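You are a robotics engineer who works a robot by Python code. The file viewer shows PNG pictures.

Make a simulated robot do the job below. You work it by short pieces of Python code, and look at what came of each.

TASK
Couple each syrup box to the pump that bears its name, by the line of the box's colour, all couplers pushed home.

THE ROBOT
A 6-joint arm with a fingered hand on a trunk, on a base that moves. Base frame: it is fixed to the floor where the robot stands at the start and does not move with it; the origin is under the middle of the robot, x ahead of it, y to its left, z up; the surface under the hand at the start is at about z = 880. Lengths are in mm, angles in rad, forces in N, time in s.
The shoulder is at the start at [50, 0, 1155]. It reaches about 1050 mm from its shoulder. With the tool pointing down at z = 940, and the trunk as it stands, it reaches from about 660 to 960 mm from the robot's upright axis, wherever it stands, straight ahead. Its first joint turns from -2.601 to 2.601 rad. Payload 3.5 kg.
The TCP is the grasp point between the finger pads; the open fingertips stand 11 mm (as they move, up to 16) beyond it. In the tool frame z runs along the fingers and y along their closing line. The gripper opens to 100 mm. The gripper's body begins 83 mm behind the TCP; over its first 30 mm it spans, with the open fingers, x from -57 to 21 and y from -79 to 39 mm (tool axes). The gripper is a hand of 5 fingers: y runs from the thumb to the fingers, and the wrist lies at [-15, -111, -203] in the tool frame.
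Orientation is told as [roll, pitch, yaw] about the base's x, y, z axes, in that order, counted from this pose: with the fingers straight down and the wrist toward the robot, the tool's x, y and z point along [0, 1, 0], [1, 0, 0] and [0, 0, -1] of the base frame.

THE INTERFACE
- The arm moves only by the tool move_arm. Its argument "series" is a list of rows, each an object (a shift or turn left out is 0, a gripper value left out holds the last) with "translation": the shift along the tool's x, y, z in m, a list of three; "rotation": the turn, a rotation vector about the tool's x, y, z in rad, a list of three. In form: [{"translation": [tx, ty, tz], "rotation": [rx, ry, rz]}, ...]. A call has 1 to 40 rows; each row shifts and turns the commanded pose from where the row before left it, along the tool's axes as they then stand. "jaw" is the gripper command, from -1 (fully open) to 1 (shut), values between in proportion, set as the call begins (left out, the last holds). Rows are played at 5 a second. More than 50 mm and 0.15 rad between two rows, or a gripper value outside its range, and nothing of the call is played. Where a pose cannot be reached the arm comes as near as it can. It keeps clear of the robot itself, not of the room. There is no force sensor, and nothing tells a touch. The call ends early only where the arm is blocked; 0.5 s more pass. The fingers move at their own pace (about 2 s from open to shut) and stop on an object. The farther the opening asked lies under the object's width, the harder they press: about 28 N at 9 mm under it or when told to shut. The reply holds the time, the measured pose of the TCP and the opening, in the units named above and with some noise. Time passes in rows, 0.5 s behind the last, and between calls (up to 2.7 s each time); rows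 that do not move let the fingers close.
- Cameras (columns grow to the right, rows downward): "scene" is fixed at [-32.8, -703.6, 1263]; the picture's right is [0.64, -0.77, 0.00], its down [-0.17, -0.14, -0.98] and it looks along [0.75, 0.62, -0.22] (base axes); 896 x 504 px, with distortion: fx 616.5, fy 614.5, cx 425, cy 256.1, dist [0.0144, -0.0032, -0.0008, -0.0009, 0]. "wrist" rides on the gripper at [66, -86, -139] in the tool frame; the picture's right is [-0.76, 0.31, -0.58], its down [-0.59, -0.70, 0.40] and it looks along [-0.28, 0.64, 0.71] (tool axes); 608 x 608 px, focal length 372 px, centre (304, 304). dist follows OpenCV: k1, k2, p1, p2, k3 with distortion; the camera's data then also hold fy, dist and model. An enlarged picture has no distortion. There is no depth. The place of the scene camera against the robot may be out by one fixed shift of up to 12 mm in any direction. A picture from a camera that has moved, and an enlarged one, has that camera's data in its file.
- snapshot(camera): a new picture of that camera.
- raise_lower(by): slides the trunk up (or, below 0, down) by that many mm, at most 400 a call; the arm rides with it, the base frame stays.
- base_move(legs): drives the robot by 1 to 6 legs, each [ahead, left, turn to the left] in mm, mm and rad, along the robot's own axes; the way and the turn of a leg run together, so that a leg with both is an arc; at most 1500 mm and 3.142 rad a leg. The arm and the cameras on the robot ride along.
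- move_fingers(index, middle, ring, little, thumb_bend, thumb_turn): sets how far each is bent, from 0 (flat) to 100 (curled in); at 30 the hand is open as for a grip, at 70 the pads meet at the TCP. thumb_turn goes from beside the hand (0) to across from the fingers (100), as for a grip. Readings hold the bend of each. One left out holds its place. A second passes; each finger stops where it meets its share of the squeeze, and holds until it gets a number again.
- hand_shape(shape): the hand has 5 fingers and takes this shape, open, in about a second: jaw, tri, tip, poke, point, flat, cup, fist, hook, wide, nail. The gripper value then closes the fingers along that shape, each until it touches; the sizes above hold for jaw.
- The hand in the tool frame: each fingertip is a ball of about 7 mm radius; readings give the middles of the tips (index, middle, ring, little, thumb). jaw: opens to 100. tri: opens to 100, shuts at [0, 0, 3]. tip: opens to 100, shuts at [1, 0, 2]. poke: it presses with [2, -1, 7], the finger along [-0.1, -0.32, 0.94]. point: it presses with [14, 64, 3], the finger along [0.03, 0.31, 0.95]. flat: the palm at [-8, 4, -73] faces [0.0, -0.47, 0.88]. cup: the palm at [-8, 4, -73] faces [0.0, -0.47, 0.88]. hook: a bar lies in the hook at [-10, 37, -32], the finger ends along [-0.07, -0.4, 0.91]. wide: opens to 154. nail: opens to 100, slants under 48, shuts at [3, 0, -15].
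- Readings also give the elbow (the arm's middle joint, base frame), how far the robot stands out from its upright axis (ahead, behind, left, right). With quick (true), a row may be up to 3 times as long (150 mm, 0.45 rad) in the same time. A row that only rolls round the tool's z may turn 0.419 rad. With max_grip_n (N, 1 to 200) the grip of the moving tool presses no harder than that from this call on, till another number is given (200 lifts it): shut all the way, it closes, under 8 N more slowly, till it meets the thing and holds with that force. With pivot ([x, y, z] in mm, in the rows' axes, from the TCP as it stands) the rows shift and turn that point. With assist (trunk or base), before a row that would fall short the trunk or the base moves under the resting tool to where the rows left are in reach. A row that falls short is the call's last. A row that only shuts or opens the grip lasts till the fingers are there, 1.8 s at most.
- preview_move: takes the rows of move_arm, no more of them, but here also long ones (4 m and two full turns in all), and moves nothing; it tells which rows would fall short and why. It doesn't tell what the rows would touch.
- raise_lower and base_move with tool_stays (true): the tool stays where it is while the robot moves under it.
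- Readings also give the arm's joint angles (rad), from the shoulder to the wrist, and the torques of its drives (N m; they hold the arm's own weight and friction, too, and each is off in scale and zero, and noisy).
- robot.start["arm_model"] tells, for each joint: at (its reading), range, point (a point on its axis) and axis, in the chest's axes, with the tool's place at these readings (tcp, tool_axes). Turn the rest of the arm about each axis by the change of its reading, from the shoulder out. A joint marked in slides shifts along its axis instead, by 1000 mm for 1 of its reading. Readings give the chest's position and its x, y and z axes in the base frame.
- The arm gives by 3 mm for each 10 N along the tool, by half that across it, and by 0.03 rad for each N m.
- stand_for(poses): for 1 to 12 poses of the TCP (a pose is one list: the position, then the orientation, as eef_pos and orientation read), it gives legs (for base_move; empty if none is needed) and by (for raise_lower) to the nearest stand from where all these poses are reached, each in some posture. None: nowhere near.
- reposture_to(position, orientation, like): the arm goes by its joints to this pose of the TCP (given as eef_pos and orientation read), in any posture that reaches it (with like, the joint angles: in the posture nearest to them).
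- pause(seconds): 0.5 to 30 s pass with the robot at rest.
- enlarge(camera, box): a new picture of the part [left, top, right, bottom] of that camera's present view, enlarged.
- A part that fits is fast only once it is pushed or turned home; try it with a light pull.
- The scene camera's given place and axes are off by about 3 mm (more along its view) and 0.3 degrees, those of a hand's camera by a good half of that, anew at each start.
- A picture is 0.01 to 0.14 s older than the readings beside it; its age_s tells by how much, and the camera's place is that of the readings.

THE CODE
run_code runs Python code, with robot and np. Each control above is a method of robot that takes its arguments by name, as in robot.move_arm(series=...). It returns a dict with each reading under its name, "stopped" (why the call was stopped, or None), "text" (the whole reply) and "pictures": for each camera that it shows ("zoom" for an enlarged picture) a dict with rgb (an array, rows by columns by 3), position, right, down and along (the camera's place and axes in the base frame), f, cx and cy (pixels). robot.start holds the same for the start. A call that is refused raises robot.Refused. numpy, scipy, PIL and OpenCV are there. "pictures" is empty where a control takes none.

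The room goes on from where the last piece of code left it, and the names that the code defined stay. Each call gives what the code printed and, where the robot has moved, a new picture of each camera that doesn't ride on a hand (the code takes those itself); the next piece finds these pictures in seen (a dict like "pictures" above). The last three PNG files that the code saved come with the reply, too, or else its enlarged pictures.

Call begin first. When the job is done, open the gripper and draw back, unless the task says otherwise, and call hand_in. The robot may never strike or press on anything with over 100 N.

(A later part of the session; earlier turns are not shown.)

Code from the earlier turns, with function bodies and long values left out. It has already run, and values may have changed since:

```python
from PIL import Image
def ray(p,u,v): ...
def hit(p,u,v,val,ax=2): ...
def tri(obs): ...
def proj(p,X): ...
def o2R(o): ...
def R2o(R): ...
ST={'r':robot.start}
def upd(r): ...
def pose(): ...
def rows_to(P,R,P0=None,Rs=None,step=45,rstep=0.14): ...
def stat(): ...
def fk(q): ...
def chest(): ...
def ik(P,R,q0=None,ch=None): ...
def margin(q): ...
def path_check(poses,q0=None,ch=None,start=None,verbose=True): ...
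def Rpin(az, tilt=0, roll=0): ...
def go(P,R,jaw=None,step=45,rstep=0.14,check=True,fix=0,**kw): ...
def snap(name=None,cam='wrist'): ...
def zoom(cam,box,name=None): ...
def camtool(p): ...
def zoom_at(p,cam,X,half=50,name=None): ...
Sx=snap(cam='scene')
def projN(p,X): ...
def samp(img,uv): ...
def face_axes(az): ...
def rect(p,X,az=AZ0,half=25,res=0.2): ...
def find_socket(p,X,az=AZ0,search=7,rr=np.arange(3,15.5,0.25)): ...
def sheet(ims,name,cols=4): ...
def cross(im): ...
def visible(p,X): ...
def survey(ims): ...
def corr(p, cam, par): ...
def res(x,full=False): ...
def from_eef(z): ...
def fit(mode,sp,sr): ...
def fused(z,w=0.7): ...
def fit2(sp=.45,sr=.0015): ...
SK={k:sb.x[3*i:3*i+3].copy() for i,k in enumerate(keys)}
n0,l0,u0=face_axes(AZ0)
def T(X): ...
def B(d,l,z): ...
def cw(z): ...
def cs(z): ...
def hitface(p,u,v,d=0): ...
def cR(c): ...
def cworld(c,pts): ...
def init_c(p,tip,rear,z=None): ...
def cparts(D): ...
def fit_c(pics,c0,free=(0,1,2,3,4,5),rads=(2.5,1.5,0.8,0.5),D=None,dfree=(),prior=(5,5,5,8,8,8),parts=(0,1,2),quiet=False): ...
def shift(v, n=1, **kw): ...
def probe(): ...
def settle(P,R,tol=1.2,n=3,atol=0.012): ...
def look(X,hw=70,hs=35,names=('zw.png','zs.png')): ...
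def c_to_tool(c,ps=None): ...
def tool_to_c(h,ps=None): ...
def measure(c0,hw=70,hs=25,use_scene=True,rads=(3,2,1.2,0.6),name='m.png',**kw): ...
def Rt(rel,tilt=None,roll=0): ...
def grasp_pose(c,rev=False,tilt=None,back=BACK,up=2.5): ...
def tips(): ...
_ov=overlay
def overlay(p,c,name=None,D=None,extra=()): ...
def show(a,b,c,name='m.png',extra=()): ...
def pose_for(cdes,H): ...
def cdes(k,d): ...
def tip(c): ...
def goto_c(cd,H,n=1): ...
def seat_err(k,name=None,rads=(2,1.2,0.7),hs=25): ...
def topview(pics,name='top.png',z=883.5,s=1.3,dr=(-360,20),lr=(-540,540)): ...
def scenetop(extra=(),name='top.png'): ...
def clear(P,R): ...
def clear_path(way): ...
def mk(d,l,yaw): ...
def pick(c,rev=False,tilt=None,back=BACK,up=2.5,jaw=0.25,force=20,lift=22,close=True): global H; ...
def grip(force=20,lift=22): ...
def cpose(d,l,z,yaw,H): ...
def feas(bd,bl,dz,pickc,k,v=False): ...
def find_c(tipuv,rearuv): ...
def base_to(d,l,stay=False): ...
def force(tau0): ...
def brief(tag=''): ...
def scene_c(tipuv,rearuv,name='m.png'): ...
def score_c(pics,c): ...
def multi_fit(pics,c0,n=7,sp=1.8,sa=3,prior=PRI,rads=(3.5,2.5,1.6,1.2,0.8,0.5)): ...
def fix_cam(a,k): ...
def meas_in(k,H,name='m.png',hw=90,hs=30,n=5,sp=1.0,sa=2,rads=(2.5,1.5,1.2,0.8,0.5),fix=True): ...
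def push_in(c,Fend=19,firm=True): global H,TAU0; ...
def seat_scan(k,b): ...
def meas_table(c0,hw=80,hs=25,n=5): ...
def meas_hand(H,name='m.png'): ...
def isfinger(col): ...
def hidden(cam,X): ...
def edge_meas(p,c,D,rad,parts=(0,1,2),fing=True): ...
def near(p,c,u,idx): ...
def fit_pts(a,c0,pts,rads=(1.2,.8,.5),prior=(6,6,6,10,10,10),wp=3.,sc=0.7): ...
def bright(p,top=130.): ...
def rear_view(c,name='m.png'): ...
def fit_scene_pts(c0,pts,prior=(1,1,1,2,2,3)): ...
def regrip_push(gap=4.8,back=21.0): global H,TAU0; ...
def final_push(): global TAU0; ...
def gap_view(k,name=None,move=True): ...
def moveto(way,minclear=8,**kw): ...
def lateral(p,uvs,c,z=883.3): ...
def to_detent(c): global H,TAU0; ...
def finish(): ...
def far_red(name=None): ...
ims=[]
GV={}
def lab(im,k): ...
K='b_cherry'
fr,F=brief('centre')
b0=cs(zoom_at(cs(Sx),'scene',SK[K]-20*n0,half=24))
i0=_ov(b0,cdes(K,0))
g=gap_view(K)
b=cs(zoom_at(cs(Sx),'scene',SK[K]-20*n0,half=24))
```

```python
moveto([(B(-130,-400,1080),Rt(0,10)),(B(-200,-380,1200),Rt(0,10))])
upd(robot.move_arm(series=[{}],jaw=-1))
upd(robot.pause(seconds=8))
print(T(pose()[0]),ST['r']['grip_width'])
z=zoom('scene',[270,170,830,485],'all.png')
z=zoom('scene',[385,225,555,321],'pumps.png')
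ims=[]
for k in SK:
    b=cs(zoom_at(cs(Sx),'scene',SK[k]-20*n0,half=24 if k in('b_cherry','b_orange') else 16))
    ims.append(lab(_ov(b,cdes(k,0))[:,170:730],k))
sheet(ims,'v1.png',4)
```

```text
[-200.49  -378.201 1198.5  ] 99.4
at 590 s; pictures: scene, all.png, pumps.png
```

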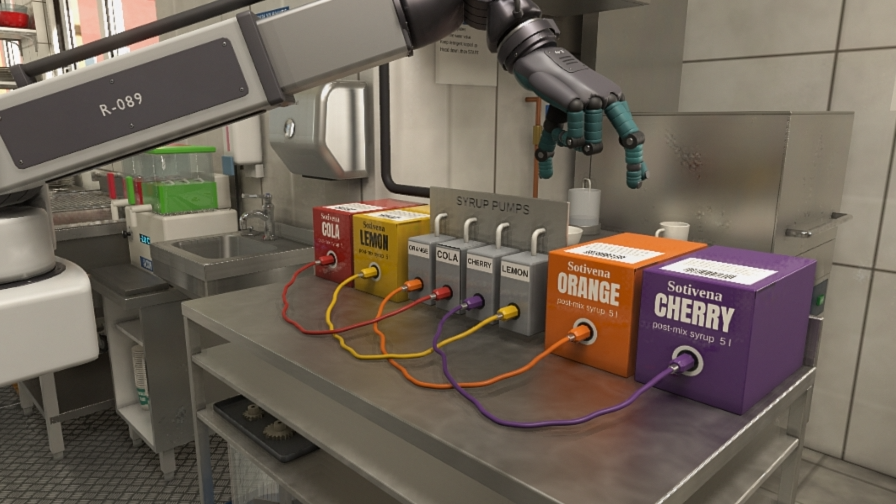

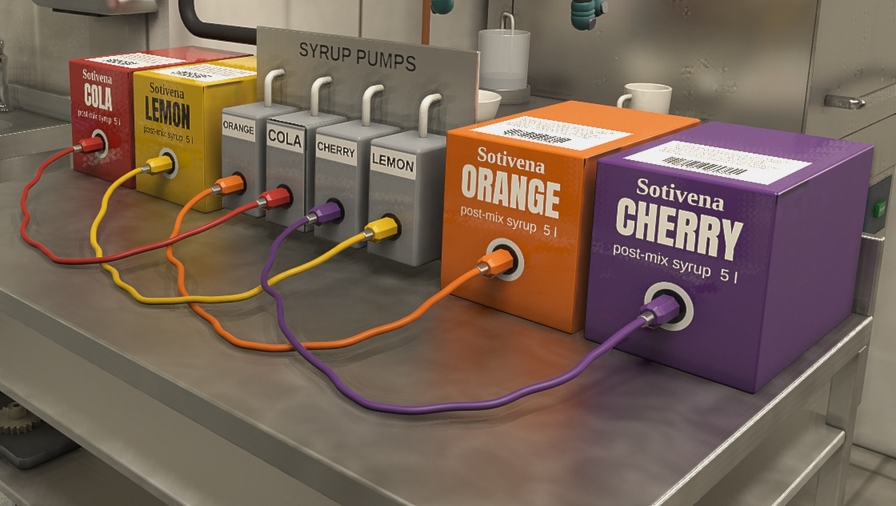

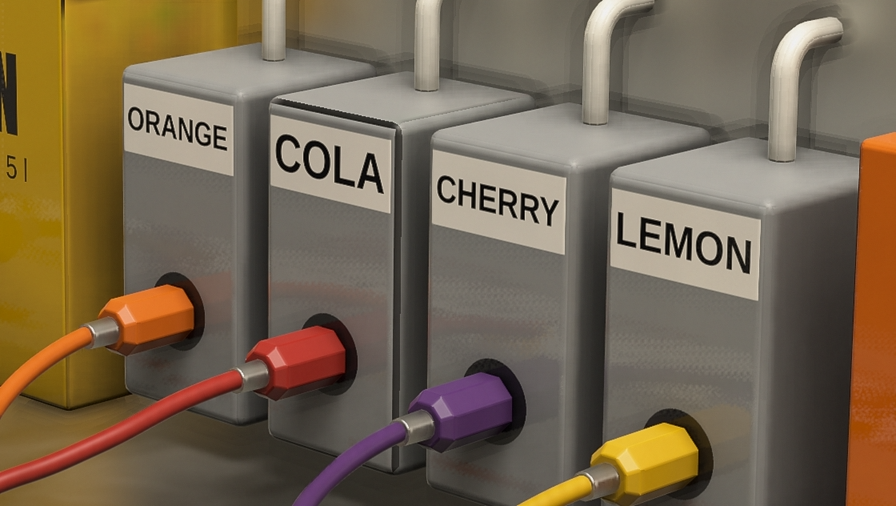

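```python
sheet(ims,'final8.png',4)
```

```text
at 590 s; pictures: none, as the robot has not moved
```

```python
sheet(ims[:4],'f1.png',2);sheet(ims[4:],'f2.png',2)
```

```text
at 590 s; pictures: f1.png, f2.png
```

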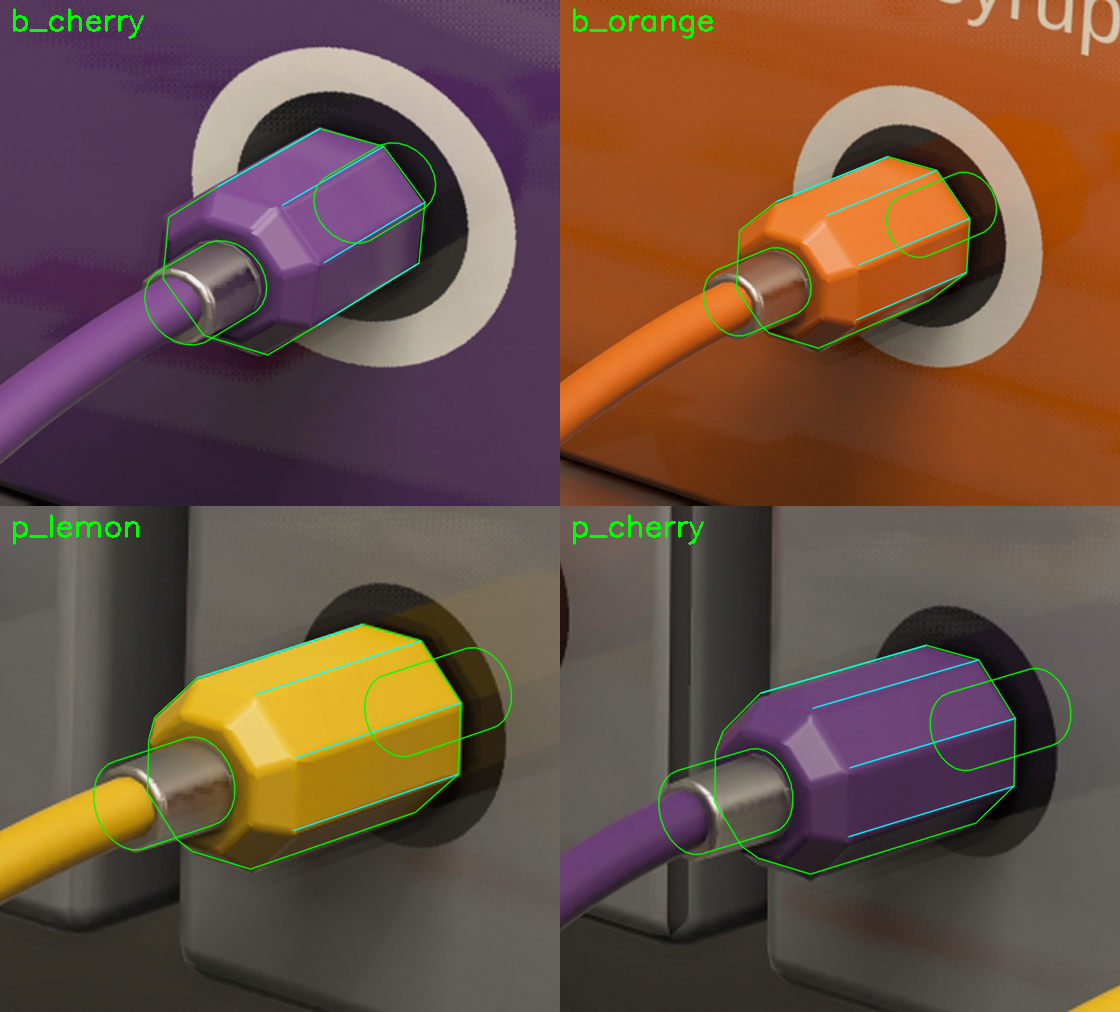

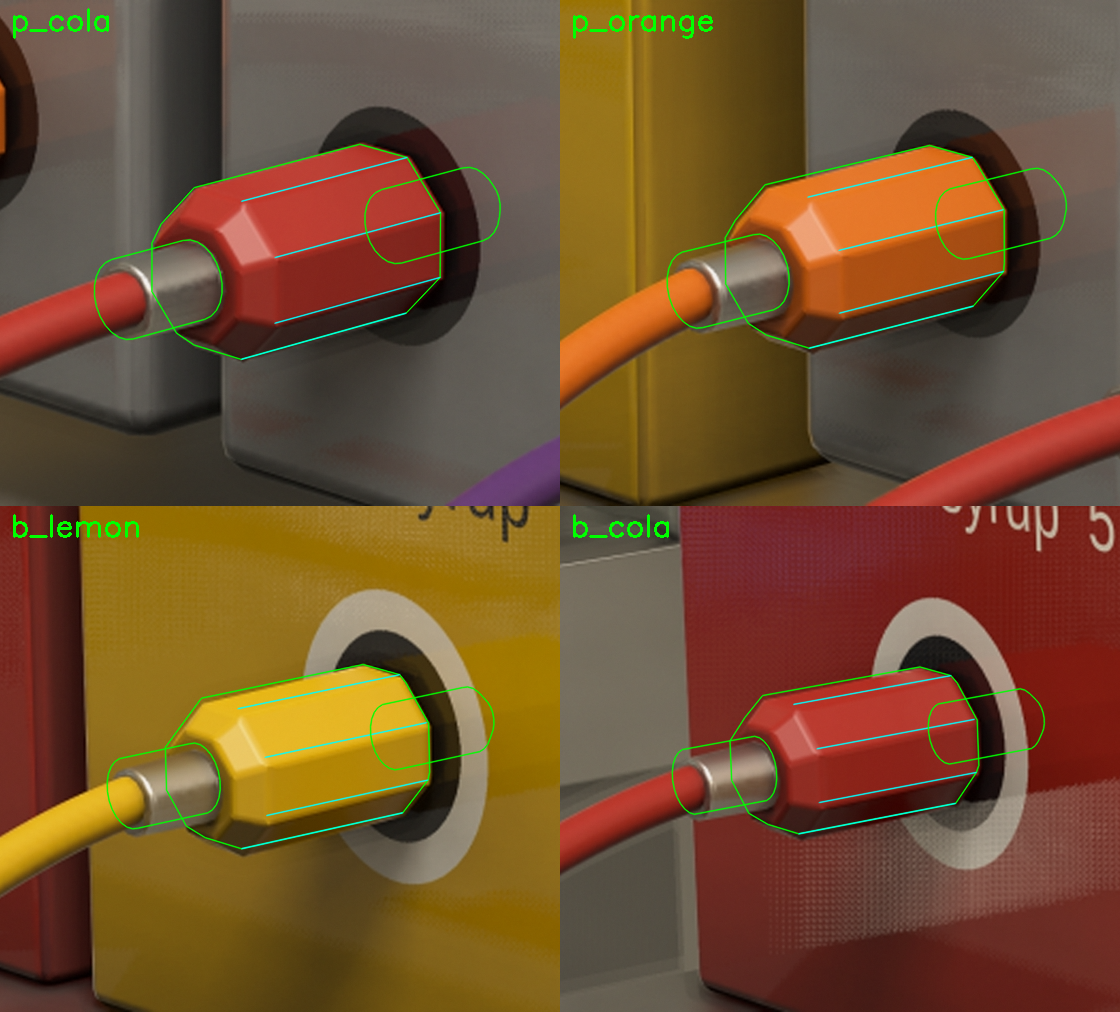

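Request:
hand_in()

```text
Handed in.
```

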